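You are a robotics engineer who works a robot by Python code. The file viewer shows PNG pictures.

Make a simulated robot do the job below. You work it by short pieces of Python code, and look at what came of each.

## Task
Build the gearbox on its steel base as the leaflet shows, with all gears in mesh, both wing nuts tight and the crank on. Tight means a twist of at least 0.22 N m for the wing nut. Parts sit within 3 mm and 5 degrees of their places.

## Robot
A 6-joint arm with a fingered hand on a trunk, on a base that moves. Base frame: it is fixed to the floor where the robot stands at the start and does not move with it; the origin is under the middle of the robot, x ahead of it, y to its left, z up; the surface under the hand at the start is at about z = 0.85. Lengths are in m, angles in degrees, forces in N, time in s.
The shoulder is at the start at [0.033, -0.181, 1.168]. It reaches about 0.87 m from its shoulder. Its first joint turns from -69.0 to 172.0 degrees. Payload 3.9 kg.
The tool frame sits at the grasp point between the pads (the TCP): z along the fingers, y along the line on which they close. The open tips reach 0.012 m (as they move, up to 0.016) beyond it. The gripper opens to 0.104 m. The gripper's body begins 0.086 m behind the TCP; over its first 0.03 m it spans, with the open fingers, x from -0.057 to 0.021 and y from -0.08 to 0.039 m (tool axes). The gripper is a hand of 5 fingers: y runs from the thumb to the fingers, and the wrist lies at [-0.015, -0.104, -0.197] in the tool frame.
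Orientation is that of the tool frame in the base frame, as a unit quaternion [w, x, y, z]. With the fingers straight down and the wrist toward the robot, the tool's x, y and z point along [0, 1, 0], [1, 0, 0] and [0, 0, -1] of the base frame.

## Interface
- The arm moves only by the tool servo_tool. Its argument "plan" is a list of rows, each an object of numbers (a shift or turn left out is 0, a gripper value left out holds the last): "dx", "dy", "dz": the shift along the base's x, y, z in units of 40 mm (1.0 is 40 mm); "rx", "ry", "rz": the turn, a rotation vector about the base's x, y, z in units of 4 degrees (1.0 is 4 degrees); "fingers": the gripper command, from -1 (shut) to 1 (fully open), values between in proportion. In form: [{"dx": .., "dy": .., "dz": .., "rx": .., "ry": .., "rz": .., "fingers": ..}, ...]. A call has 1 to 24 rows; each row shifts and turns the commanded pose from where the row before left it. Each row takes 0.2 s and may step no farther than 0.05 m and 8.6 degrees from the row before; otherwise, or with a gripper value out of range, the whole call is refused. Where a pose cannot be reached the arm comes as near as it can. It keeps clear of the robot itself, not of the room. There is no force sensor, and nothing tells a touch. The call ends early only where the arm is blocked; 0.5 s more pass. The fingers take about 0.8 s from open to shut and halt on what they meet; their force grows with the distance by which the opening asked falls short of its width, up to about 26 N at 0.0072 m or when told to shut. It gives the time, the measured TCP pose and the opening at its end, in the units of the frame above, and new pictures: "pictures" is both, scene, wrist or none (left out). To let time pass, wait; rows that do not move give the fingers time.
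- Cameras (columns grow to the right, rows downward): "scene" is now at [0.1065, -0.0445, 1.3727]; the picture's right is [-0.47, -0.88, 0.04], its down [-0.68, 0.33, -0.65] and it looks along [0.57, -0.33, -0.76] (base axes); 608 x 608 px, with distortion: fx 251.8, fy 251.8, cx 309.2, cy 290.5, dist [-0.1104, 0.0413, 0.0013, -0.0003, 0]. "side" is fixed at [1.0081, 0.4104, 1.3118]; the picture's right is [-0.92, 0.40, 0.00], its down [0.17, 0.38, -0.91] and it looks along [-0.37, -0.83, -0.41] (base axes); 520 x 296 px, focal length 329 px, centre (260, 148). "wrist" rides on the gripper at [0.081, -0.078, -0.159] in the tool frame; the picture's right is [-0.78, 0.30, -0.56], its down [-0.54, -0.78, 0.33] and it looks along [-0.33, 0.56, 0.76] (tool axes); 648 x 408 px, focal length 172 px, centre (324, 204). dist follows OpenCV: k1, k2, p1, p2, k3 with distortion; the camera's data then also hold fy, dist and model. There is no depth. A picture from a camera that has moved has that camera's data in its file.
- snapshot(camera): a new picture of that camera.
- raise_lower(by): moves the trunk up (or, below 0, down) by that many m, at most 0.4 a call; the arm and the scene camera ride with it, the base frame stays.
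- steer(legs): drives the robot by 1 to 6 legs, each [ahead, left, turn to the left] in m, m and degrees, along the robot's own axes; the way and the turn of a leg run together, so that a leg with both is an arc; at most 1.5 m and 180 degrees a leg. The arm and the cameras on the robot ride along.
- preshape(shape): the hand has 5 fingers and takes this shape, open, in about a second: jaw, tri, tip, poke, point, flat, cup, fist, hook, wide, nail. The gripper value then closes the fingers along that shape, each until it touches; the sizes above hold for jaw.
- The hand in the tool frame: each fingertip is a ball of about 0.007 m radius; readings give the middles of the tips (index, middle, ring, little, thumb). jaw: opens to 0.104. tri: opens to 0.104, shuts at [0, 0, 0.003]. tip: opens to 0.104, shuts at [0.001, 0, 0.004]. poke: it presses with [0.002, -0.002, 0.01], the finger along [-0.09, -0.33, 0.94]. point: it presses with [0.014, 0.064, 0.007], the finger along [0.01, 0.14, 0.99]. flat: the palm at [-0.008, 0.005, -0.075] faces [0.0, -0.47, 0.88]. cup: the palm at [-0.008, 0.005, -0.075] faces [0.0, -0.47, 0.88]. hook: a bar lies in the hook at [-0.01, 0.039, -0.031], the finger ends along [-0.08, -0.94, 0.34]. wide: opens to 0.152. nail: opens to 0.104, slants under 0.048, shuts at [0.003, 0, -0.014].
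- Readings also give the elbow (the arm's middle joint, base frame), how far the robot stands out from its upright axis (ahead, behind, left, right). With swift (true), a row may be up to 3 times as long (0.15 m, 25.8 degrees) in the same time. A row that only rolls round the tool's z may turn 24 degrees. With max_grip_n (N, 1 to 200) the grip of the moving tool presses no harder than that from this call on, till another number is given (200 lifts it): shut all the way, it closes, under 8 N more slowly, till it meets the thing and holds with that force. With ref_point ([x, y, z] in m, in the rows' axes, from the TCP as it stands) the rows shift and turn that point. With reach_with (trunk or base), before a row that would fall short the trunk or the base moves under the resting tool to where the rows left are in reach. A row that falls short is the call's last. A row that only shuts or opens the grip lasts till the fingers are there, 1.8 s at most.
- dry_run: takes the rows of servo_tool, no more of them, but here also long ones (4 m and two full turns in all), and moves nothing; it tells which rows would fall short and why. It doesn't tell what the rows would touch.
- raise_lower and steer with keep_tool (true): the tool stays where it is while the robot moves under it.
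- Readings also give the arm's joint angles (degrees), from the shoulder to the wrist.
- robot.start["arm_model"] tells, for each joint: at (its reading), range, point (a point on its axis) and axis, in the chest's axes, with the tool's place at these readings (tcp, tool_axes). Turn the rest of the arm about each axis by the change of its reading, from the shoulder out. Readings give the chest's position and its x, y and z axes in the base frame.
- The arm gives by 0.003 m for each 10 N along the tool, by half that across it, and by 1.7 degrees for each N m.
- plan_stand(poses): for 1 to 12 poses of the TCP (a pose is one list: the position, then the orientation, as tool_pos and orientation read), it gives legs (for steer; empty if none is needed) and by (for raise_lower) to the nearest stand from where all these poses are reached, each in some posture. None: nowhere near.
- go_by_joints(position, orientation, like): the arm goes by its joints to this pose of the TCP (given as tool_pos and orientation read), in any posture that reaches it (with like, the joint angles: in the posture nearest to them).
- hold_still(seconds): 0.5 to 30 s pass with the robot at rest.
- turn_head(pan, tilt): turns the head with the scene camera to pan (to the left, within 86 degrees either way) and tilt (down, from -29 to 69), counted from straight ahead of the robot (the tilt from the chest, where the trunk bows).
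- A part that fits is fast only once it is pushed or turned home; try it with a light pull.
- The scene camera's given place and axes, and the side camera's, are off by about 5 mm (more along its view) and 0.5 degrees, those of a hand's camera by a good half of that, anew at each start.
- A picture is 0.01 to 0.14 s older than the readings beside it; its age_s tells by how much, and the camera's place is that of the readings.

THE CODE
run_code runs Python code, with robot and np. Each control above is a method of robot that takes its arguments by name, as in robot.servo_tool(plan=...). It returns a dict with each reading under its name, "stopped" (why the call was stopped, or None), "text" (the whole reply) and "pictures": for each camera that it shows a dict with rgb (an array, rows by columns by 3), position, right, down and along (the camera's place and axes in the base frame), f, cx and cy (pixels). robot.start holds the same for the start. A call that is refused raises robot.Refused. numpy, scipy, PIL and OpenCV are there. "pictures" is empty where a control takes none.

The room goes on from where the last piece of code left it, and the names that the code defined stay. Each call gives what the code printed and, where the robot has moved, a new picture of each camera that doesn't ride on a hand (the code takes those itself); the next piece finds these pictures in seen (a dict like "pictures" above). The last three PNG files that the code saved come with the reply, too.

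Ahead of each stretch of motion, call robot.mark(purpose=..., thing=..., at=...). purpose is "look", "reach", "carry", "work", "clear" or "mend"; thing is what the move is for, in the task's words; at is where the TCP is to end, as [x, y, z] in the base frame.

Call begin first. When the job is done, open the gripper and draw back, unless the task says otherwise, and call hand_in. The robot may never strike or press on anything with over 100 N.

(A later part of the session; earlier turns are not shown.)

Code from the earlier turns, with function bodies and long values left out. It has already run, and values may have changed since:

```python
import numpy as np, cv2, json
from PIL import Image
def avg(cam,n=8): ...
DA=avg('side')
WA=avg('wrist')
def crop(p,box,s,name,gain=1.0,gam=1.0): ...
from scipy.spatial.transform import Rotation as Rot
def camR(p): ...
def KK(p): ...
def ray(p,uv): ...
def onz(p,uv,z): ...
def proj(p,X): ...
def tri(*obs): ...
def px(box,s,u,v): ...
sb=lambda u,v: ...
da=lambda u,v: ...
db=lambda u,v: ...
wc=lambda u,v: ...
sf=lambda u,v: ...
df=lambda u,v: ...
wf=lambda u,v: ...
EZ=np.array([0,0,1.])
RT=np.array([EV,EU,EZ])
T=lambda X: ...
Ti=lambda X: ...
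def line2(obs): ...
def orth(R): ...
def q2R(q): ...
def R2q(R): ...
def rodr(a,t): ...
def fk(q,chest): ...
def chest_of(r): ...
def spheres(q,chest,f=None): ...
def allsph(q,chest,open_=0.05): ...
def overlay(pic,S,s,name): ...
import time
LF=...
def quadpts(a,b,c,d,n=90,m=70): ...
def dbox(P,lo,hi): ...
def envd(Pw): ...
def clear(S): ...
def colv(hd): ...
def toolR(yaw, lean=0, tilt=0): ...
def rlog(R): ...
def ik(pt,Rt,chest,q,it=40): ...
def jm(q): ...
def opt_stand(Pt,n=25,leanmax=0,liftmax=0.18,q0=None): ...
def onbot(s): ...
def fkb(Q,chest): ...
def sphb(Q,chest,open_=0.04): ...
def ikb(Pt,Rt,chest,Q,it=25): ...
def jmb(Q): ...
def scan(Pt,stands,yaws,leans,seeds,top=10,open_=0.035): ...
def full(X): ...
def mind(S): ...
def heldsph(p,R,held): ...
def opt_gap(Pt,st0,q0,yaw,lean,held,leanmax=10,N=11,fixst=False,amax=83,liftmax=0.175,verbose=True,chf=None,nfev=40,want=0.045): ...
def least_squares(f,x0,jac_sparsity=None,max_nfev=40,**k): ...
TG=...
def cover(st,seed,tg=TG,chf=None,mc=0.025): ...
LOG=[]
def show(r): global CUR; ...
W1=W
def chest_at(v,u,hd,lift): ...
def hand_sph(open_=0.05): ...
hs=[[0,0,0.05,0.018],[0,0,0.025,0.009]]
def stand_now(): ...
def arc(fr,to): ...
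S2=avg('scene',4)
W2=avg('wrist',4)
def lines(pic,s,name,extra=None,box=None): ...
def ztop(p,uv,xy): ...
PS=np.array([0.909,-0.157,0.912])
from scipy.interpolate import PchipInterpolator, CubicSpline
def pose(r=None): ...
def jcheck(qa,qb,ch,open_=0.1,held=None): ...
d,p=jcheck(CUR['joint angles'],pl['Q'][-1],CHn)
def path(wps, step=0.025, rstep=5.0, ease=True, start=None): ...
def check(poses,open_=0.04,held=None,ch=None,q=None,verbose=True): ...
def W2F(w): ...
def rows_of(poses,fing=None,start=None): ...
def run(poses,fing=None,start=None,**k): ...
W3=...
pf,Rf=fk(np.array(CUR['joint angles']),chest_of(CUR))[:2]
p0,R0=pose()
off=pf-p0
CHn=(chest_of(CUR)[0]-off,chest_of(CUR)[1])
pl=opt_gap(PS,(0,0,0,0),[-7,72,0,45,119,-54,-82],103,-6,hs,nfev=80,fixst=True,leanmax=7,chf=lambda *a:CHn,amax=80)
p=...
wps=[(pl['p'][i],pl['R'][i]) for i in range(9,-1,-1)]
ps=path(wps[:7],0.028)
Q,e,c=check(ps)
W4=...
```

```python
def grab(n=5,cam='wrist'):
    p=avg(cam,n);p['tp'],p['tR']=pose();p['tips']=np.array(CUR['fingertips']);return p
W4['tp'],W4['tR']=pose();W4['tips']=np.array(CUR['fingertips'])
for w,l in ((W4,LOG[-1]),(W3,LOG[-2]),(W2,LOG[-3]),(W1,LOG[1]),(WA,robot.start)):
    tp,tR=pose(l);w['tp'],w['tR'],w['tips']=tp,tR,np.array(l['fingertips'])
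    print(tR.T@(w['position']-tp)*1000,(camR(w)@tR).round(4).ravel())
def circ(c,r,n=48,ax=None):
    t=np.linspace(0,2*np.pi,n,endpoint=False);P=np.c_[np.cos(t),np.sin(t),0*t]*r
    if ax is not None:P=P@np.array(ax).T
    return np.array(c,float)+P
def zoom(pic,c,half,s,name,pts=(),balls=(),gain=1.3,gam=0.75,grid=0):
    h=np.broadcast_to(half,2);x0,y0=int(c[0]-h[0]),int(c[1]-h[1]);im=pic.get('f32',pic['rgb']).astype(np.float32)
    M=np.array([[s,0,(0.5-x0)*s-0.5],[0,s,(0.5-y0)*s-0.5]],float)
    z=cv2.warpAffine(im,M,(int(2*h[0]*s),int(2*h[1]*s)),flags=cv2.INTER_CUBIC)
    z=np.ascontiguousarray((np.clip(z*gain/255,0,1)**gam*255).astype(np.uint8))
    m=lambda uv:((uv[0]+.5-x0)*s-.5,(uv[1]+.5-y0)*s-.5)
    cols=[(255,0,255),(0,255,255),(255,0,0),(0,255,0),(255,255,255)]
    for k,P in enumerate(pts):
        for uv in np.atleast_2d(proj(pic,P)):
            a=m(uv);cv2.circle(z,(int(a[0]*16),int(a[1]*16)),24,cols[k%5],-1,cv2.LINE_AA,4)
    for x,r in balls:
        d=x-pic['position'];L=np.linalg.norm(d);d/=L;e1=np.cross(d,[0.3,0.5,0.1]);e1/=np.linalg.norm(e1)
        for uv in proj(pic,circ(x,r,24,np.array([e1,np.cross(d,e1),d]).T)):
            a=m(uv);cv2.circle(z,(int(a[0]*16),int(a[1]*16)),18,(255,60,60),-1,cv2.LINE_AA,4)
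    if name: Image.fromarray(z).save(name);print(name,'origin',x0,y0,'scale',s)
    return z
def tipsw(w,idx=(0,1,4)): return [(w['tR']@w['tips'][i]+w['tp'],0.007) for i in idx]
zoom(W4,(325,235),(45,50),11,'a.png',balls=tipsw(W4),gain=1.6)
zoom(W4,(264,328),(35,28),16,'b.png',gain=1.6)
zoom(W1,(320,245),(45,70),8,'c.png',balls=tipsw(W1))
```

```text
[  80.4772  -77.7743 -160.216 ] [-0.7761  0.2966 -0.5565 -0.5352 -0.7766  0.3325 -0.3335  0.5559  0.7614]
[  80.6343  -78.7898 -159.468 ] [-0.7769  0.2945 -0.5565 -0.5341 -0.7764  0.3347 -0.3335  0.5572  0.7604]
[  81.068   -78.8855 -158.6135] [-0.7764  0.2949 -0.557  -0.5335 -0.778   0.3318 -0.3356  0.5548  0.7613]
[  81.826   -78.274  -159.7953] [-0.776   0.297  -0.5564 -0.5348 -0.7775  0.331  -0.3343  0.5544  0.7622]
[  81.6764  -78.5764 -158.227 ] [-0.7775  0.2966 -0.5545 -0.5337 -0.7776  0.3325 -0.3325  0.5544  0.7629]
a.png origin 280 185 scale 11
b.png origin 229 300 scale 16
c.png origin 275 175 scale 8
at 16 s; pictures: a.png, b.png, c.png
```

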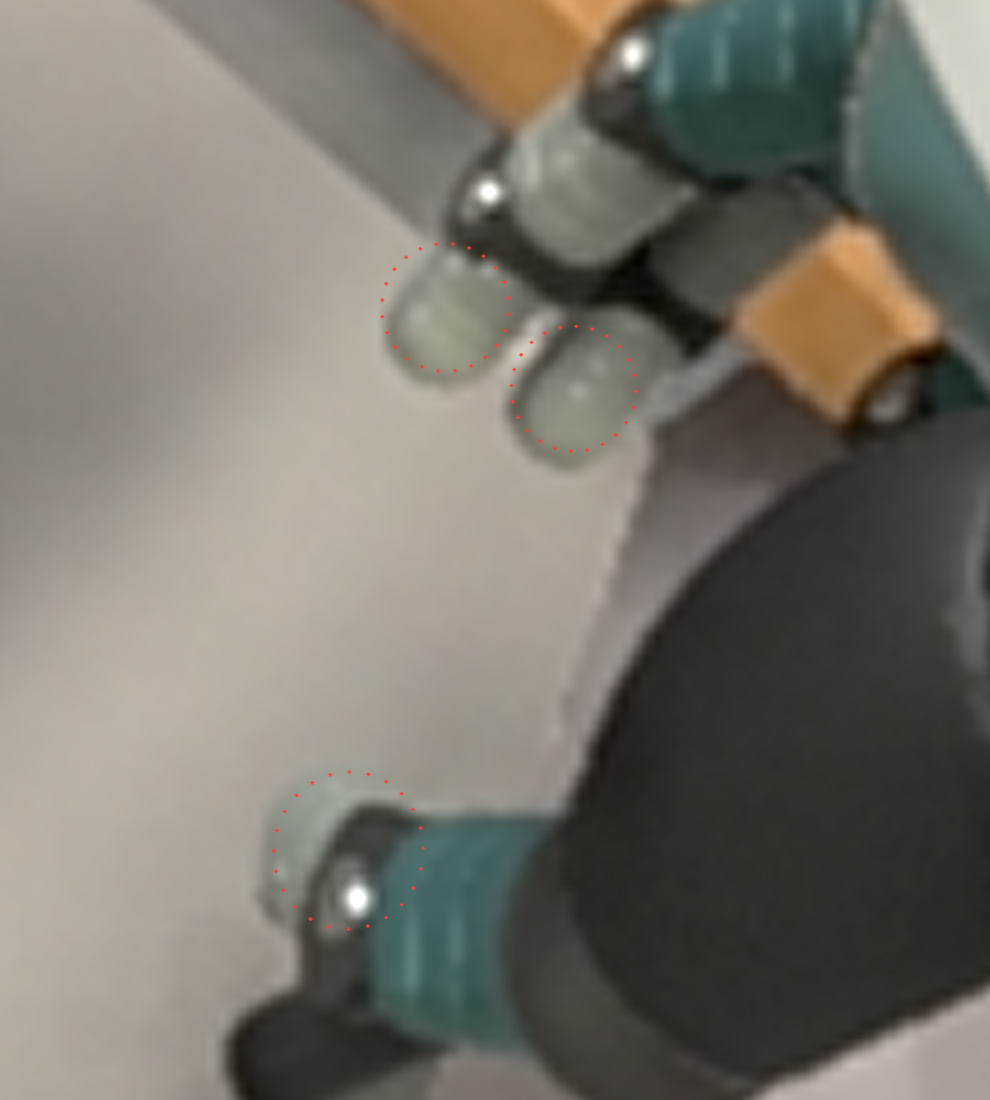

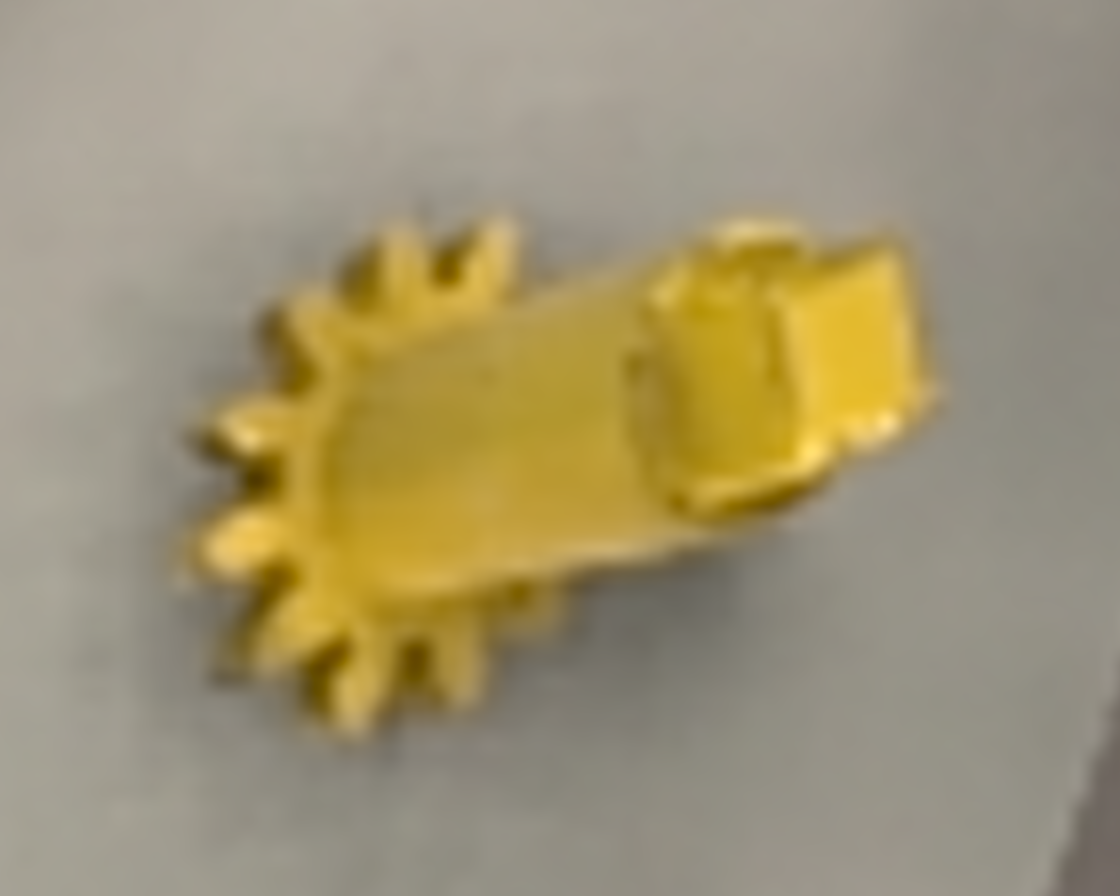

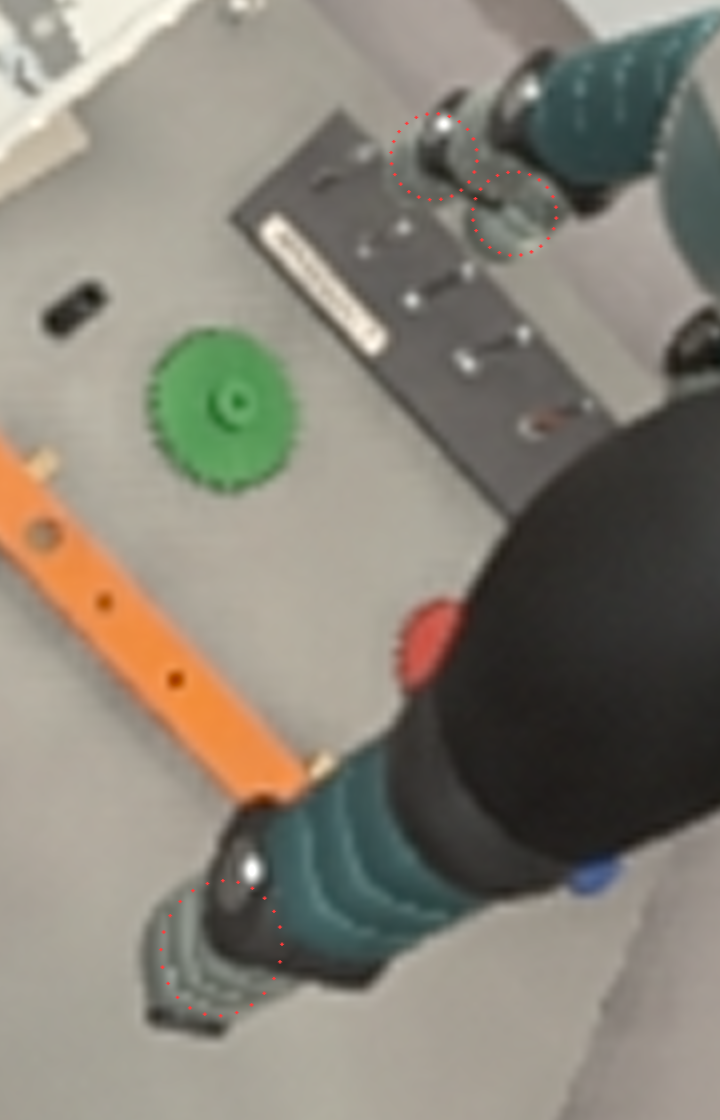

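```python
WL=[WA,W1,W2,W3,W4]
MP0=np.mean([w['tR'].T@(w['position']-w['tp']) for w in WL],0);MR0=orth(np.mean([camR(w)@w['tR'] for w in WL],0))
print(MP0,MR0)
CAL=np.zeros(6) # dpos (tool frame), drot (camera frame)
def fuse(w):
    if 'raw' not in w: w['raw']=(np.array(w['position']),camR(w),w['tp'].copy(),w['tR'].copy())
    cp,cR,tp,tR=w['raw']
    R=orth(tR+cR.T@MR0);p=(tp+cp-R@MP0)/2
    return p,R
def cal(w,c=None,dp=None):
    c=CAL if c is None else c
    p,R=fuse(w)
    if dp is not None:p=p+dp[:3];R=Rot.from_rotvec(dp[3:]).as_matrix()@R
    q=dict(w);M=Rot.from_rotvec(c[3:]).as_matrix()@MR0@R.T
    q.update(position=p+R@(MP0+c[:3]),right=M[0],down=M[1],along=M[2],tp=p,tR=R);return q
def zp(o,s): return lambda u,v:((u+.5)/s-.5+o[0],(v+.5)/s-.5+o[1])
w=cal(W4);z=zp((280,185),11)
TIPOBS=[(W4['tips'][0],z(447,318)),(W4['tips'][1],z(572,402)),(W4['tips'][4],z(340,848))]
for t,uv in TIPOBS:print(np.array(uv)-proj(w,w['tR']@t+w['tp']))
CAL[3:]=[-0.7/172,-0.3/172,0];w=cal(W4)
for t,uv in TIPOBS:print(np.array(uv)-proj(w,w['tR']@t+w['tp']))
z=zp((229,300),16)
teeth=[(505,222),(405,228),(298,302),(218,425),(205,555),(258,660),(350,730),(462,702)]
def fitcirc(P):
    P=np.array(P)[:,:2];A=np.c_[2*P,np.ones(len(P))];s=np.linalg.lstsq(A,(P**2).sum(1),rcond=None)[0];r=np.sqrt(s[2]+s[0]**2+s[1]**2)
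    return s[:2],r,np.linalg.norm(P-s[:2],axis=1)-r
for zz in (0.855,0.858):
    c,rr,e=fitcirc([onz(w,z(*t),zz) for t in teeth]);print(zz,c,rr,e*1000,ztop(w,z(852,348),c))
print([onz(w,z(*t),0.937) for t in [(778,285),(897,245),(935,395),(812,450)]])
SH=np.r_[c,0]
Rg=toolR(103,-6)
ps=path([(Ti([0.906,0.118,0.975]),toolR(103,-2,-6)),(np.r_[SH[:2],0.955],Rg)],0.025)
def sphb(Q,chest,open_=0.04):
    p,R,pts,ax,wc_=fkb(Q,chest);P=[];r=[]
    def seg(a,b,rr,n):
        for t in np.linspace(0,1,n):P.append(a+(b-a)*t);r.append(rr)
    seg(pts[1],pts[3],0.05,6);P.append(pts[3]);r.append(0.062)
    seg(pts[3],wc_,0.038,10);seg(wc_,pts[5],0.046,3);P.append(wc_-ax[4]*0.03);r.append(0.046);seg(pts[5],pts[5]+ax[6]*0.085,0.035,4)
    H=hand_sph(open_).copy();H[0]=[0.085,-0.085,-0.168,0.021];H[1]=[0.05,-0.08,-0.165,0.014]
    P=np.concatenate([np.stack(P,1),np.einsum('nij,kj->nki',R,H[:,:3])+p[:,None]],1)
    r=np.r_[r,H[:,3]]
    return np.concatenate([P,np.broadcast_to(r[None,:,None],(len(Q),len(r),1))],2),p,R
Q,e,c_=check(ps);print(Q.round(0))
```

```text
[ 0.0811 -0.0785 -0.1593] [[-0.7766  0.2959 -0.5562]
 [-0.5343 -0.7772  0.3325]
 [-0.3339  0.5553  0.7617]]
[-0.8701  1.5376]
[-1.1234  1.7846]
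[-2.0094  0.4631]
[-0.5687  0.8341]
[-0.8252  1.0785]
[-1.6915 -0.3236]
0.855 [ 0.9109 -0.1515] 0.017338974908374813 [ 0.1899 -0.121  -0.3496  0.3605  0.2437 -0.5708  0.323  -0.0988] [ 0.9109 -0.1516  0.9332]
0.858 [ 0.9099 -0.1519] 0.017154934752707213 [ 0.1879 -0.1197 -0.3459  0.3566  0.2411 -0.5647  0.3195 -0.0977] [ 0.9099 -0.152   0.9354]
[array([ 0.903, -0.15 ,  0.937]), array([ 0.9108, -0.1461,  0.937 ]), array([ 0.9159, -0.1537,  0.937 ]), array([ 0.908 , -0.1581,  0.937 ])]
rows 5 ikerr 0.0000 jm 25 maxdq 6 alpha 80..84 elb min 49 |j6| min 49 {'leaf': 0.041, 'duct': 0.031, 'wall': 0.061} end [-23.  84.   0.  52. 138. -49. -81.]
[[ -9.  80.   0.  49. 139. -57. -79.]
 [-12.  81.   0.  49. 138. -57. -80.]
 [-15.  82.   0.  49. 137. -56. -80.]
 [-21.  83.   0.  51. 138. -51. -81.]
 [-23.  84.   0.  52. 138. -49. -81.]]
at 16 s; pictures: none, as the robot has not moved
```

```python
CAL[3:]=[-1.0/172,-1.0/172,0]
ps=path([(Ti([0.904,0.120,0.975]),toolR(102,-2,-6)),(np.r_[SH[:2],0.95],Rg)],0.025)
Q,e,c_=check(ps)
run(ps)
W5=grab();w=cal(W5)
def shaft_pts(c,z0=0.85,R=None):
    R=np.eye(3) if R is None else R;b=np.array([c[0],c[1],z0])
    return [circ(b+R[:,2]*0.008,0.0173,36,R),circ(b+R[:,2]*0.071,0.008,24,R),b+R[:,2]*0.086]
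uv=proj(w,np.r_[SH[:2],0.89])
zoom(w,uv,(40,40),13,'a.png',pts=shaft_pts(SH),balls=tipsw(w),gain=1.6)
D5=avg('side',3);zoom(D5,(200,170),(70,90),6,'b.png')
```

```text
rows 5 ikerr 0.0000 jm 24 maxdq 4 alpha 81..83 elb min 49 |j6| min 50 {'leaf': 0.039, 'duct': 0.029, 'wall': 0.063} end [-21.  82.   0.  52. 135. -50. -80.]
t 17.3 stop None T [0.9183 0.0929 0.95  ] yaw 103.0 z [ 0.1027  0.0259 -0.9944] w 0.042 q [-21.0, 82.3, 0.0, 51.8, 135.5, -49.5, -80.8]
  stand [ 0.1686 -0.1235] 85.5 chest [0.1301, -0.196, 1.3444] trunk [-0.447, 0.011] tips [[0.0094, 0.0285, 0.0042], [-0.0084, 0.0283, 0.0033], [-0.0249, -0.0068, -0.0546], [-0.0367, -0.0089, -0.0616], [-0.0006, -0.029, 0.0026]]
  err mm [ 0.6 -0.7  0. ] deg [ 0.14 -0.05  0.01]
a.png origin 252 202 scale 13
b.png origin 130 80 scale 6
at 17 s; pictures: scene, side, a.png, b.png
```

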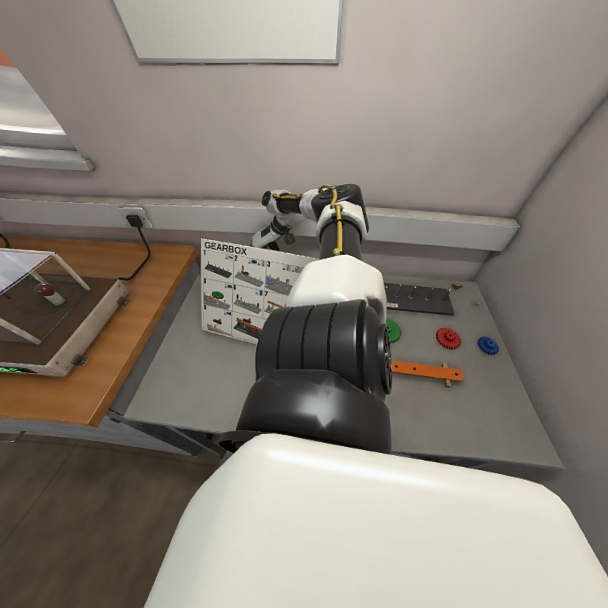

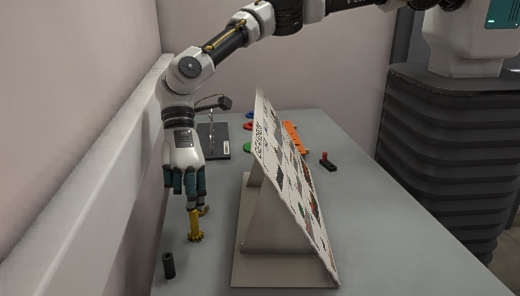

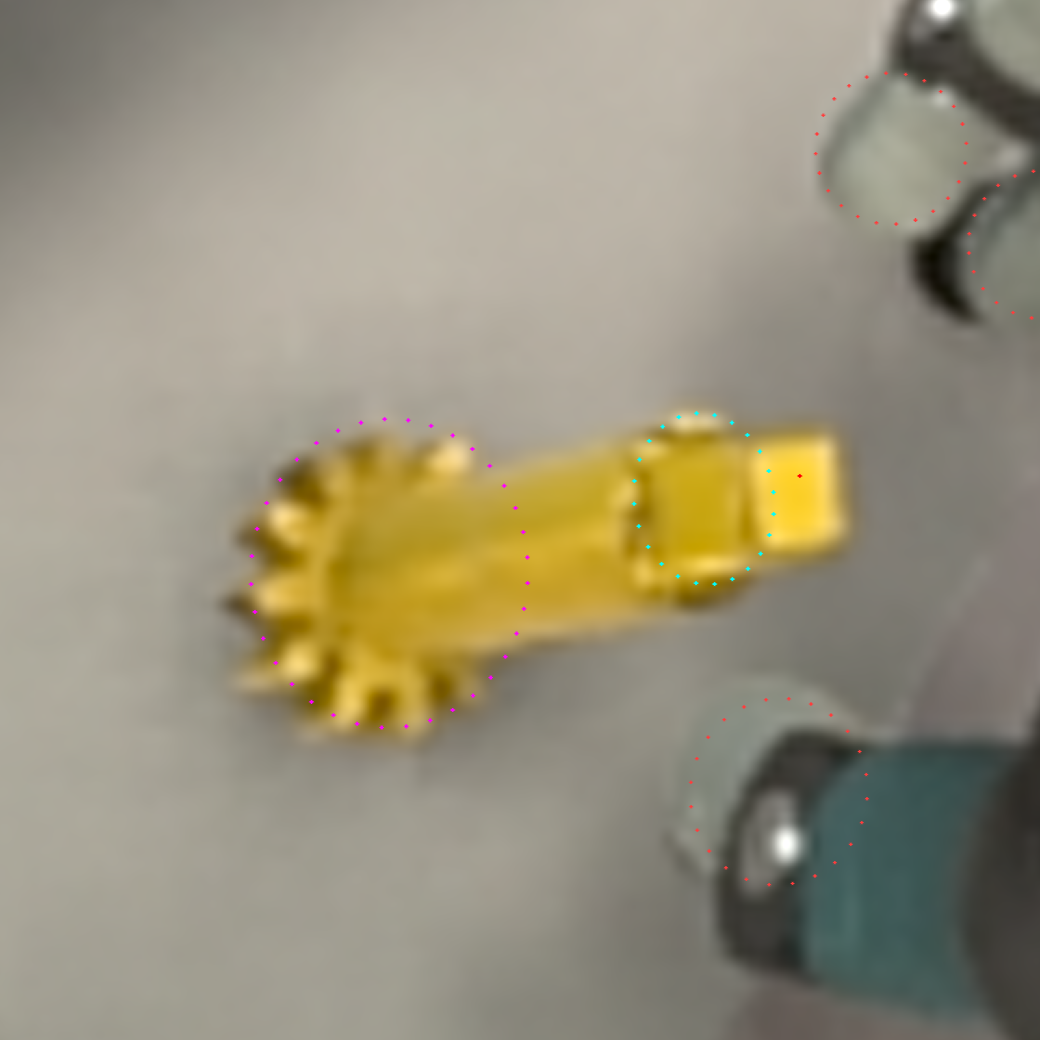

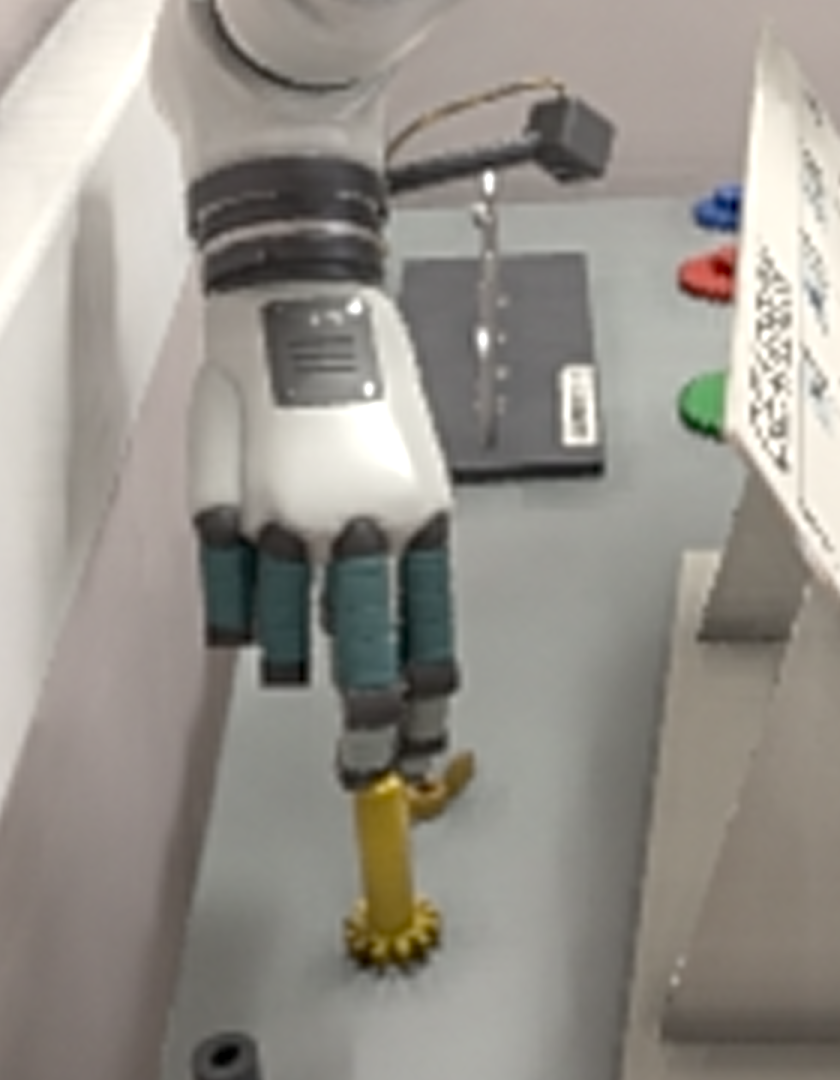

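```python
z5=zp((252,202),13);z4=zp((229,300),16)
print(tri((cal(W4),z4(855,348)),(cal(W5),z5(797,492))))
print(onz(cal(W5),z5(797,492),0.936),onz(cal(W5),z5(388,585),0.858))
SH=(onz(cal(W5),z5(797,492),0.936)+onz(cal(W4),z4(855,348),0.936))/2;print(SH)
gp=np.r_[SH[:2],0.909]-Rg@np.array([0.0003,0.0015,0.0035])
ps=path([(gp+EZ*0.025,Rg),(gp,Rg)],0.016)
Q,e,c_=check(ps)
if c_>0.015:
    run(ps,fing=W2F(0.032),start=fuse(W5))
    W6=grab();w=cal(W6)
    zoom(w,proj(w,np.r_[SH[:2],0.895]),(40,40),13,'a.png',pts=shaft_pts(SH),balls=tipsw(w),gain=1.6)
    print(w['tR'].T@(np.r_[SH[:2],0.909]-w['tp'])*1000)
```

```text
(array([ 0.9141, -0.1502,  0.9292]), [array([0.2, 0.2]), array([-0.2, -0.2])])
[ 0.9102 -0.1534  0.936 ] [ 0.9099 -0.1538  0.858 ]
[ 0.9104 -0.1524  0.936 ]
rows 4 ikerr 0.0000 jm 33 maxdq 6 alpha 72..80 elb min 45 |j6| min 51 {'leaf': 0.042, 'duct': 0.019, 'wall': 0.065} end [ -6.  72.   0.  45. 118. -55. -80.]
t 18.9 stop None T [0.9186 0.0926 0.9125] yaw 103.1 z [ 0.1027  0.0178 -0.9946] w 0.0318 q [-7.4, 72.8, 0.0, 46.6, 118.6, -54.2, -79.7]
  stand [ 0.1686 -0.1235] 85.5 chest [0.13, -0.196, 1.3444] trunk [-0.447, 0.011] tips [[0.009, 0.022, 0.004], [-0.0093, 0.023, 0.003], [-0.0254, -0.0073, -0.0556], [-0.0372, -0.0084, -0.0613], [0.0007, -0.0239, 0.0025]]
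  err mm [-0.   0.8 -0. ] deg [-0.34 -0.05  0.1 ]
a.png origin 271 198 scale 13
[0.0814 0.8249 4.3102]
at 19 s; pictures: scene, side, a.png
```

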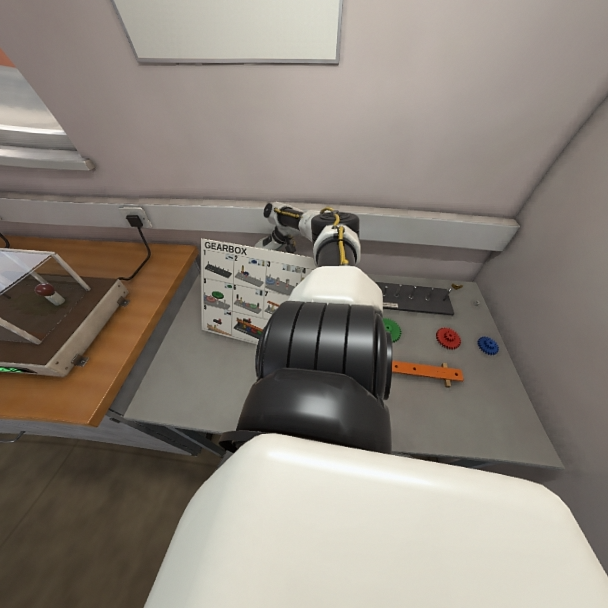

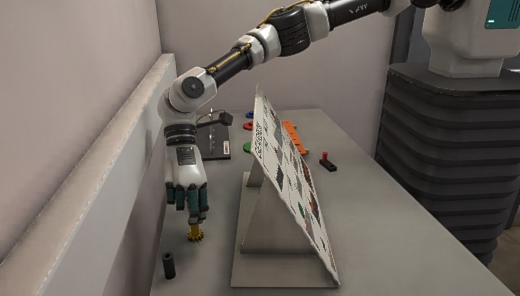

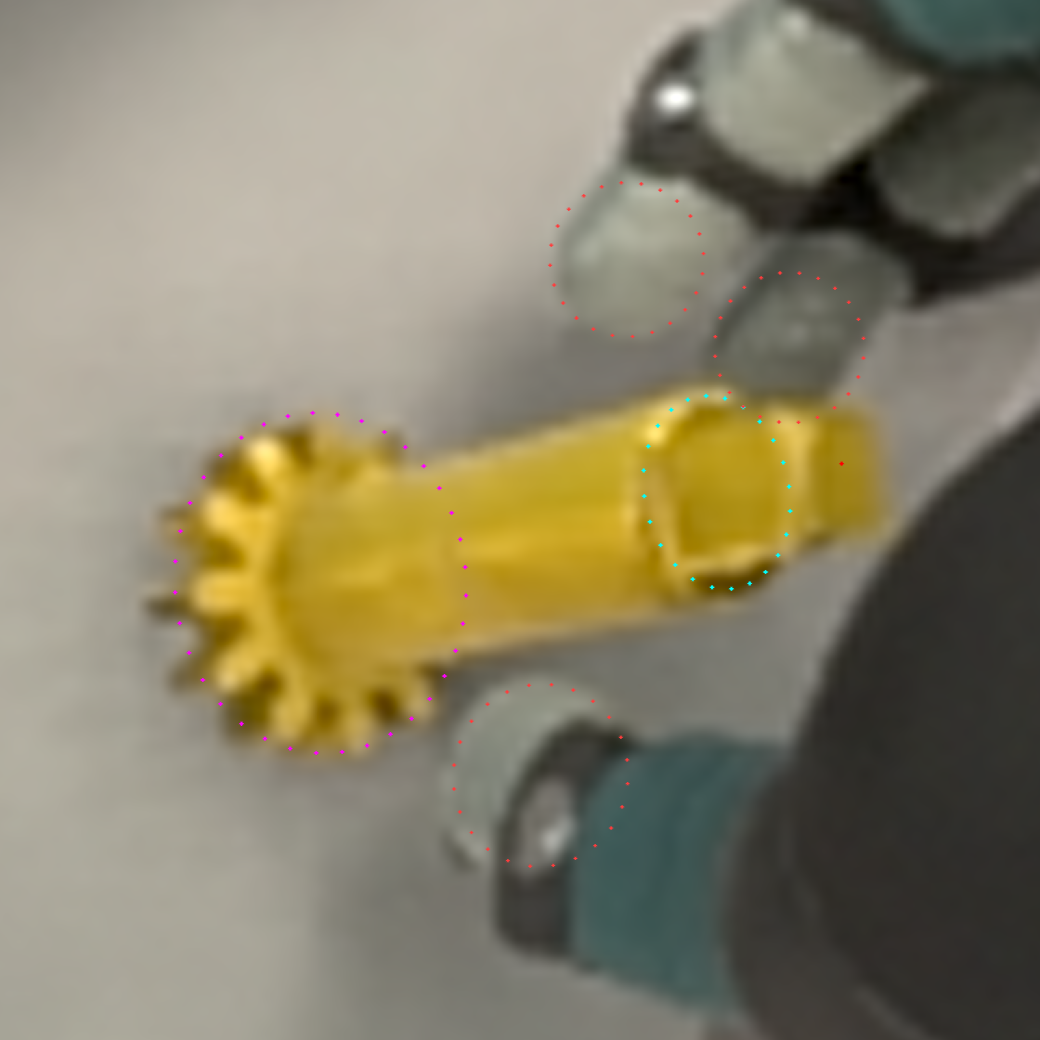

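```python
r=show(robot.servo_tool(plan=[dict(fingers=-1)],max_grip_n=12));print(r['text'].split('\n')[-1])
W7=grab();w=cal(W7)
zoom(w,proj(w,np.r_[SH[:2],0.895]),(40,40),13,'a.png',pts=shaft_pts(SH),balls=tipsw(w),gain=1.6)
```

```text
t 20.7 stop None T [0.9185 0.0903 0.9147] yaw 103.1 z [ 0.1046  0.0182 -0.9943] w 0.01 q [-7.1, 72.8, 0.0, 46.4, 118.5, -54.4, -79.8]
  stand [ 0.1686 -0.1235] 85.5 chest [0.1299, -0.196, 1.3444] trunk [-0.447, 0.011] tips [[0.0089, 0.0116, 0.0039], [-0.0087, 0.0124, 0.0037], [-0.0251, -0.0075, -0.06], [-0.0361, -0.0081, -0.0666], [0.0003, -0.0125, 0.0034]]
head pan, tilt: [-80.1, 48.1]
a.png origin 271 197 scale 13
at 21 s; pictures: scene, side, a.png
```

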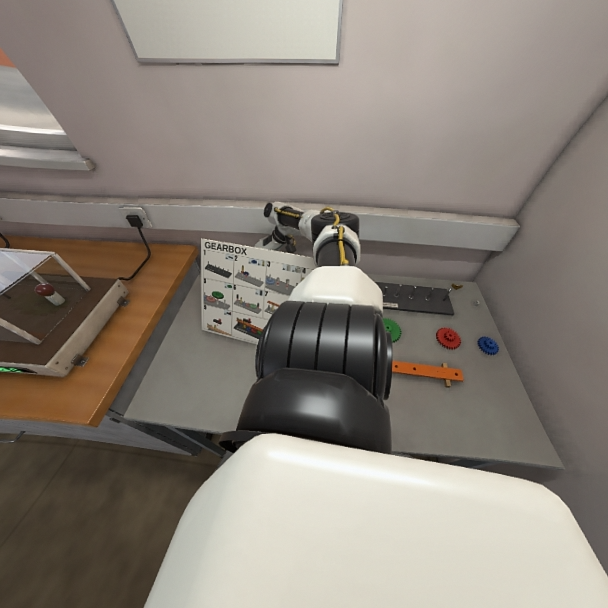

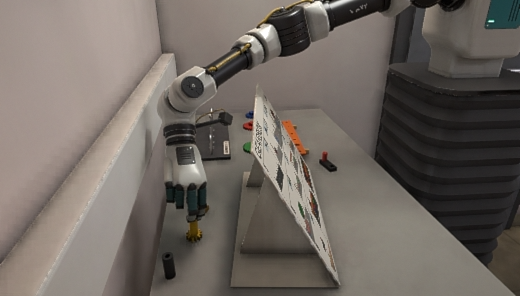

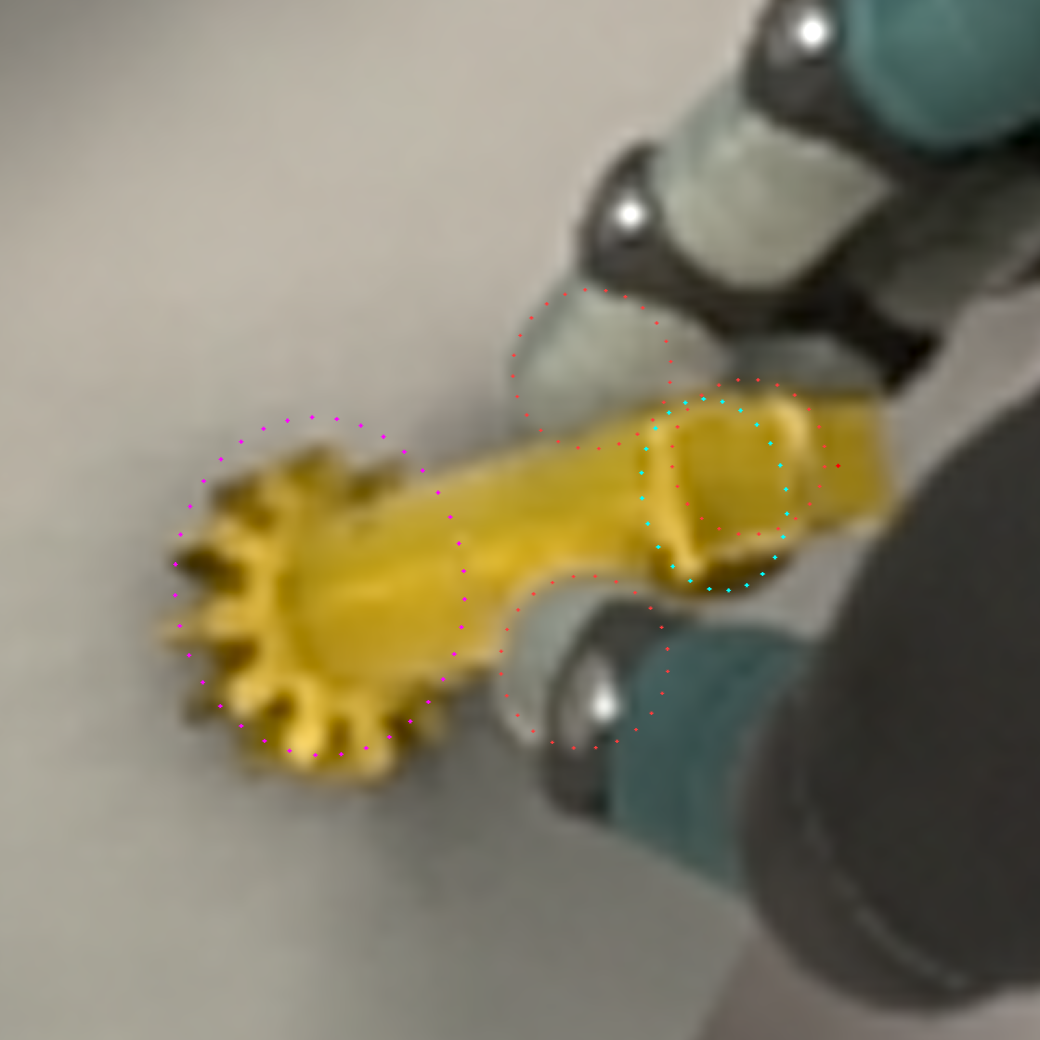

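```python
t0=time.time()
def colv(hd,lift=0.17):
    c=np.array([[0.178,0.08],[0.166,0.125],[0.132,0.155],[0.09,0.168]]);c=np.vstack([c,c*[1,-1],c*[-1,1],-c])
    h=np.radians(hd);return (c[:,0]*np.cos(h)-c[:,1]*np.sin(h)).max()
yaws=np.arange(-100,101,10)
def cover(st,seed,tg=TG,chf=None,mc=0.015):
    ch=(chf or chest_at)(*st);names=list(tg)
    Pt=np.array([Ti(tg[n]) for n in names for y in yaws]);Rt=np.array([toolR(y) for n in names for y in yaws])
    Qs=np.tile(np.array(seed,float),(len(Pt),1));Qs[:,6]=np.array([30-(y-st[2]+30)*0.8 for n in names for y in yaws])
    Q,e=ikb(Pt,Rt,ch,Qs,22)
    ok=(e<1e-3)&(jmb(Q)>6)&(Q[:,3]>22)&(Q[:,5]*np.sign(seed[5])>18)&(Q[:,1]<83)&(Q[:,1]>5)
    d=mind(sphb(Q,ch,0.035)[0]).min(1);ok&=d>mc
    ok=ok.reshape(len(names),-1)
    return {n:yaws[o] for n,o in zip(names,ok)}
def rng_(v):
    if not len(v):return '-'
    g=np.split(v,np.where(np.diff(v)>10)[0]+1);return ','.join('%d..%d'%(a[0],a[-1]) for a in g)
out=[]
for h in (0,15,30,45,60):
  for u in (-0.45,-0.38,-0.3,-0.22):
    for l in (0.0,0.06,0.12,0.17):
        st=(0.373-0.02-colv(h),u,h,l);c=cover(st,[35,35,0,60,10,-65,0])
        out.append((sum(len(v)>0 for v in c.values()),sum(min(len(v),8) for v in c.values()),st,c))
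out.sort(key=lambda o:(-o[0],-o[1]))
for o in out[:14]:print(o[0],o[1],np.round(o[2],3),' '.join(k+':'+rng_(v) for k,v in o[3].items()))
print(time.time()-t0)
```

```text
13 74 [ 0.147 -0.3   45.     0.12 ] blue:- red:-90..-80 green:-50..100 spS:- spT:30..40 nutR:-30..-20 sl1:-20..100 plate:-40..-10 crank:80..100 s1:-10..100 s1l:-10..90 p3:-90..90 p5:-90..80 s6:-90..-40,60..70 s6h:-80..-60,70..80
12 88 [ 0.147 -0.22  30.     0.17 ] blue:-100..-30 red:-100..100 green:-60..100 spS:- spT:- nutR:- sl1:10..100 plate:-70..100 crank:100..100 s1:0..60 s1l:-10..60 p3:-60..50 p5:-60..30 s6:-70..30 s6h:-80..40
12 83 [ 0.147 -0.22  30.     0.12 ] blue:-100..-80 red:-80..-30,70..100 green:-50..100 spS:- spT:- nutR:- sl1:10..100 plate:-60..0 crank:100..100 s1:0..80 s1l:-10..70 p3:-70..60 p5:-80..50 s6:-80..40 s6h:-90..50
12 81 [ 0.147 -0.3   45.     0.17 ] blue:-100..-100 red:-90..-50,90..100 green:-60..100 spS:- spT:- nutR:- sl1:-10..100 plate:-60..0 crank:90..100 s1:-10..80 s1l:-10..80 p3:-70..70 p5:-80..60 s6:-90..0,30..60 s6h:-100..-40,60..70
12 71 [ 0.147 -0.22  30.     0.06 ] blue:- red:-70..-70,100..100 green:-50..100 spS:- spT:40..40 nutR:- sl1:10..100 plate:-40..-30 crank:90..100 s1:0..90 s1l:-10..80 p3:-90..80 p5:-90..60 s6:-90..50 s6h:-100..50
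11 81 [ 0.147 -0.3   30.     0.17 ] blue:-100..-70 red:-90..0,80..100 green:-10..100 spS:- spT:- nutR:- sl1:50..100 plate:-10..50,90..100 crank:- s1:-10..60 s1l:-10..50 p3:-50..50 p5:-60..50 s6:-80..50 s6h:-90..60
11 78 [ 0.147 -0.22  45.     0.17 ] blue:- red:-100..-80,90..100 green:-70..100 spS:- spT:- nutR:- sl1:-30..100 plate:-60..-20 crank:50..100 s1:-10..80 s1l:-10..80 p3:-80..70 p5:-80..50 s6:-90..-30,30..40 s6h:-100..-60,50..50
11 74 [ 0.147 -0.3   30.     0.12 ] blue:-90..-90 red:-70..-30,100..100 green:-10..100 spS:- spT:- nutR:- sl1:50..100 plate:-10..30 crank:- s1:0..70 s1l:-10..70 p3:-60..70 p5:-80..60 s6:-90..60 s6h:-90..70
11 73 [ 0.16 -0.22 15.    0.06] blue:-90..-40 red:-80..90 green:10..90 spS:- spT:- nutR:- sl1:80..80 plate:-10..100 crank:- s1:30..70 s1l:30..70 p3:-20..60 p5:-80..50 s6:-80..40 s6h:-80..50
11 71 [ 0.147 -0.45  45.     0.17 ] blue:- red:-70..-40 green:0..100 spS:- spT:- nutR:-20..10 sl1:60..100 plate:20..30 crank:- s1:-10..70 s1l:-20..60 p3:-40..70 p5:-70..80 s6:-90..-20,80..80 s6h:-100..-30,90..100
11 69 [ 0.147 -0.45  45.     0.12 ] blue:- red:-50..-50 green:0..100 spS:- spT:- nutR:-50..20 sl1:60..100 plate:20..30 crank:- s1:-10..80 s1l:-10..80 p3:-60..90 p5:-80..10,70..90 s6:-90..-30,90..100 s6h:-60..-30,100..100
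11 68 [ 0.153 -0.38  60.     0.17 ] blue:- red:- green:-50..60,80..100 spS:- spT:- nutR:-50..10 sl1:-30..100 plate:-40..-20 crank:80..100 s1:-10..100 s1l:-20..100 p3:-80..90 p5:-90..-10,60..90 s6:-90..-70,80..90 s6h:-90..-90,100..100
11 67 [ 0.147 -0.3   30.     0.06 ] blue:- red:-50..-40 green:-10..100 spS:- spT:- nutR:-20..-20 sl1:50..100 plate:-20..-10 crank:- s1:0..90 s1l:-10..80 p3:-80..80 p5:-90..70 s6:-90..70 s6h:-100..70
11 67 [ 0.147 -0.38  45.     0.06 ] blue:- red:- green:-40..100 spS:- spT:30..40 nutR:-50..20 sl1:30..100 plate:-20..-10 crank:- s1:-10..100 s1l:-10..100 p3:-90..100 p5:-80..-10,70..100 s6:-60..-50,80..100 s6h:-50..-50,90..90
15.629052639007568
at 21 s; pictures: none, as the robot has not moved
```

```python
t0=time.time()
def table(st,tgs,yaws,leans,up=0.06):
    ch=chest_at(*st);lab=[(n,y,l) for n in tgs for y in yaws for l in leans[n]]
    Rt=np.array([toolR(y,l) for n,y,l in lab]);Pt=np.array([Ti(TG[n]) for n,y,l in lab])
    Qs=np.tile(np.array([35,35,0,60,10,-65,0.]),(len(Pt),1));Qs[:,6]=[30-(y-st[2]+30)*0.8 for n,y,l in lab]
    sc=np.full(len(lab),1.0);Q0_=None
    for k,dz in enumerate((0,up)):
        Q,e=ikb(Pt+EZ*dz,Rt,ch,Qs,20 if k==0 else 8);Qs=Q
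        if k==0:Q0_=Q.copy()
        ok=(e<1e-3)&(jmb(Q)>6)&(Q[:,3]>22)&(Q[:,5]<-18)&(Q[:,1]<83)&(Q[:,1]>5)
        d=mind(sphb(Q,ch,0.03)[0]).min(1);sc=np.minimum(sc,np.where(ok,d,-1))
    o={}
    for n in tgs:
        idx=[i for i,a in enumerate(lab) if a[0]==n];i=max(idx,key=lambda i:min(sc[i],0.04)-abs(lab[i][2])*0.0003)
        o[n]=(round(sc[i]*1000),lab[i][1],lab[i][2],Q0_[i])
    return o
leans=dict(blue=[0],spS=[-20,-10,0,10,20],spT=[0],nutR=[0],red=[0])
TB={}
for h in (10,20,30,40,50):
  for u in (-0.44,-0.37,-0.3,-0.23):
    for l in (0.0,0.06,0.12,0.17):
        st=(0.373-0.02-colv(h),u,h,l);TB[st]=table(st,list(leans),np.arange(-100,61,10),leans)
for st,o in sorted(TB.items(),key=lambda kv:-sum(min(max(v[0],-10),25) for v in kv[1].values()))[:16]:
    print(np.round(st,3),{k:v[:3] for k,v in o.items() if v[0]>0})
print()
for st,o in sorted(TB.items(),key=lambda kv:-kv[1]['spS'][0])[:8]:
    print(np.round(st,3),{k:v[:3] for k,v in o.items() if v[0]>0},o['spS'][3].round())
print(time.time()-t0)
```

```text
[ 0.154 -0.44  20.     0.06 ] {'blue': (6, np.int64(-40), 0), 'spS': (30, np.int64(10), -20), 'nutR': (11, np.int64(-20), 0), 'red': (95, np.int64(0), 0)}
[ 0.164 -0.44  10.     0.06 ] {'blue': (26, np.int64(-20), 0), 'spS': (32, np.int64(20), -20), 'red': (79, np.int64(40), 0)}
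[ 0.164 -0.44  10.     0.12 ] {'blue': (26, np.int64(-20), 0), 'spS': (32, np.int64(20), -20), 'red': (66, np.int64(50), 0)}
[ 0.164 -0.44  10.     0.17 ] {'blue': (28, np.int64(-10), 0), 'spS': (32, np.int64(20), -20), 'red': (68, np.int64(50), 0)}
[ 0.164 -0.37  10.     0.06 ] {'blue': (30, np.int64(-60), 0), 'spS': (32, np.int64(20), -20), 'red': (122, np.int64(10), 0)}
[ 0.164 -0.37  10.     0.12 ] {'blue': (34, np.int64(-80), 0), 'spS': (32, np.int64(20), -20), 'red': (124, np.int64(10), 0)}
[ 0.164 -0.3   10.     0.06 ] {'blue': (30, np.int64(-60), 0), 'spS': (32, np.int64(20), -20), 'red': (154, np.int64(-40), 0)}
[ 0.164 -0.3   10.     0.12 ] {'blue': (35, np.int64(-90), 0), 'spS': (32, np.int64(20), -20), 'red': (153, np.int64(-30), 0)}
[ 0.164 -0.23  10.     0.   ] {'blue': (30, np.int64(-60), 0), 'spS': (32, np.int64(20), -20), 'red': (153, np.int64(-30), 0)}
[ 0.164 -0.23  10.     0.06 ] {'blue': (34, np.int64(-70), 0), 'spS': (32, np.int64(20), -20), 'red': (158, np.int64(-60), 0)}
[ 0.154 -0.44  20.     0.12 ] {'blue': (30, np.int64(-60), 0), 'spS': (30, np.int64(10), -20), 'red': (92, np.int64(0), 0)}
[ 0.154 -0.44  20.     0.17 ] {'blue': (34, np.int64(-80), 0), 'spS': (32, np.int64(20), -20), 'red': (72, np.int64(10), 0)}
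[ 0.154 -0.37  20.     0.12 ] {'blue': (34, np.int64(-70), 0), 'spS': (32, np.int64(20), -20), 'red': (154, np.int64(-40), 0)}
[ 0.154 -0.37  20.     0.17 ] {'blue': (34, np.int64(-80), 0), 'spS': (32, np.int64(20), -20), 'red': (154, np.int64(-40), 0)}
[ 0.154 -0.3   20.     0.12 ] {'blue': (34, np.int64(-70), 0), 'spS': (32, np.int64(20), -20), 'red': (162, np.int64(-70), 0)}
[ 0.154 -0.23  20.     0.06 ] {'blue': (34, np.int64(-80), 0), 'spS': (32, np.int64(20), -20), 'red': (125, np.int64(-50), 0)}

[ 0.164 -0.44  10.     0.   ] {'spS': (32, np.int64(20), -20), 'nutR': (11, np.int64(-20), 0)} [ 46.  13.   0.  73.   3. -73. -21.]
[ 0.164 -0.44  10.     0.06 ] {'blue': (26, np.int64(-20), 0), 'spS': (32, np.int64(20), -20), 'red': (79, np.int64(40), 0)} [ 43.  11.   0.  63.   2. -63. -21.]
[ 0.164 -0.44  10.     0.12 ] {'blue': (26, np.int64(-20), 0), 'spS': (32, np.int64(20), -20), 'red': (66, np.int64(50), 0)} [ 43.  10.   0.  49.   1. -50. -21.]
[ 0.164 -0.44  10.     0.17 ] {'blue': (28, np.int64(-10), 0), 'spS': (32, np.int64(20), -20), 'red': (68, np.int64(50), 0)} [ 49.   9.   0.  26.  -1. -34. -21.]
[ 0.164 -0.37  10.     0.   ] {'spS': (32, np.int64(20), -20), 'nutR': (11, np.int64(-10), 0), 'red': (147, np.int64(0), 0)} [ 46.  21.   0.  70.  13. -71. -25.]
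[ 0.164 -0.37  10.     0.06 ] {'blue': (30, np.int64(-60), 0), 'spS': (32, np.int64(20), -20), 'red': (122, np.int64(10), 0)} [ 44.  19.   0.  60.  11. -61. -26.]
[ 0.164 -0.37  10.     0.12 ] {'blue': (34, np.int64(-80), 0), 'spS': (32, np.int64(20), -20), 'red': (124, np.int64(10), 0)} [ 45.  17.   0.  44.  10. -48. -28.]
[ 0.164 -0.3   10.     0.   ] {'blue': (22, np.int64(-40), 0), 'spS': (32, np.int64(20), -20), 'red': (154, np.int64(-20), 0)} [ 48.  29.   0.  63.  21. -67. -30.]
13.490130424499512
at 21 s; pictures: none, as the robot has not moved
```

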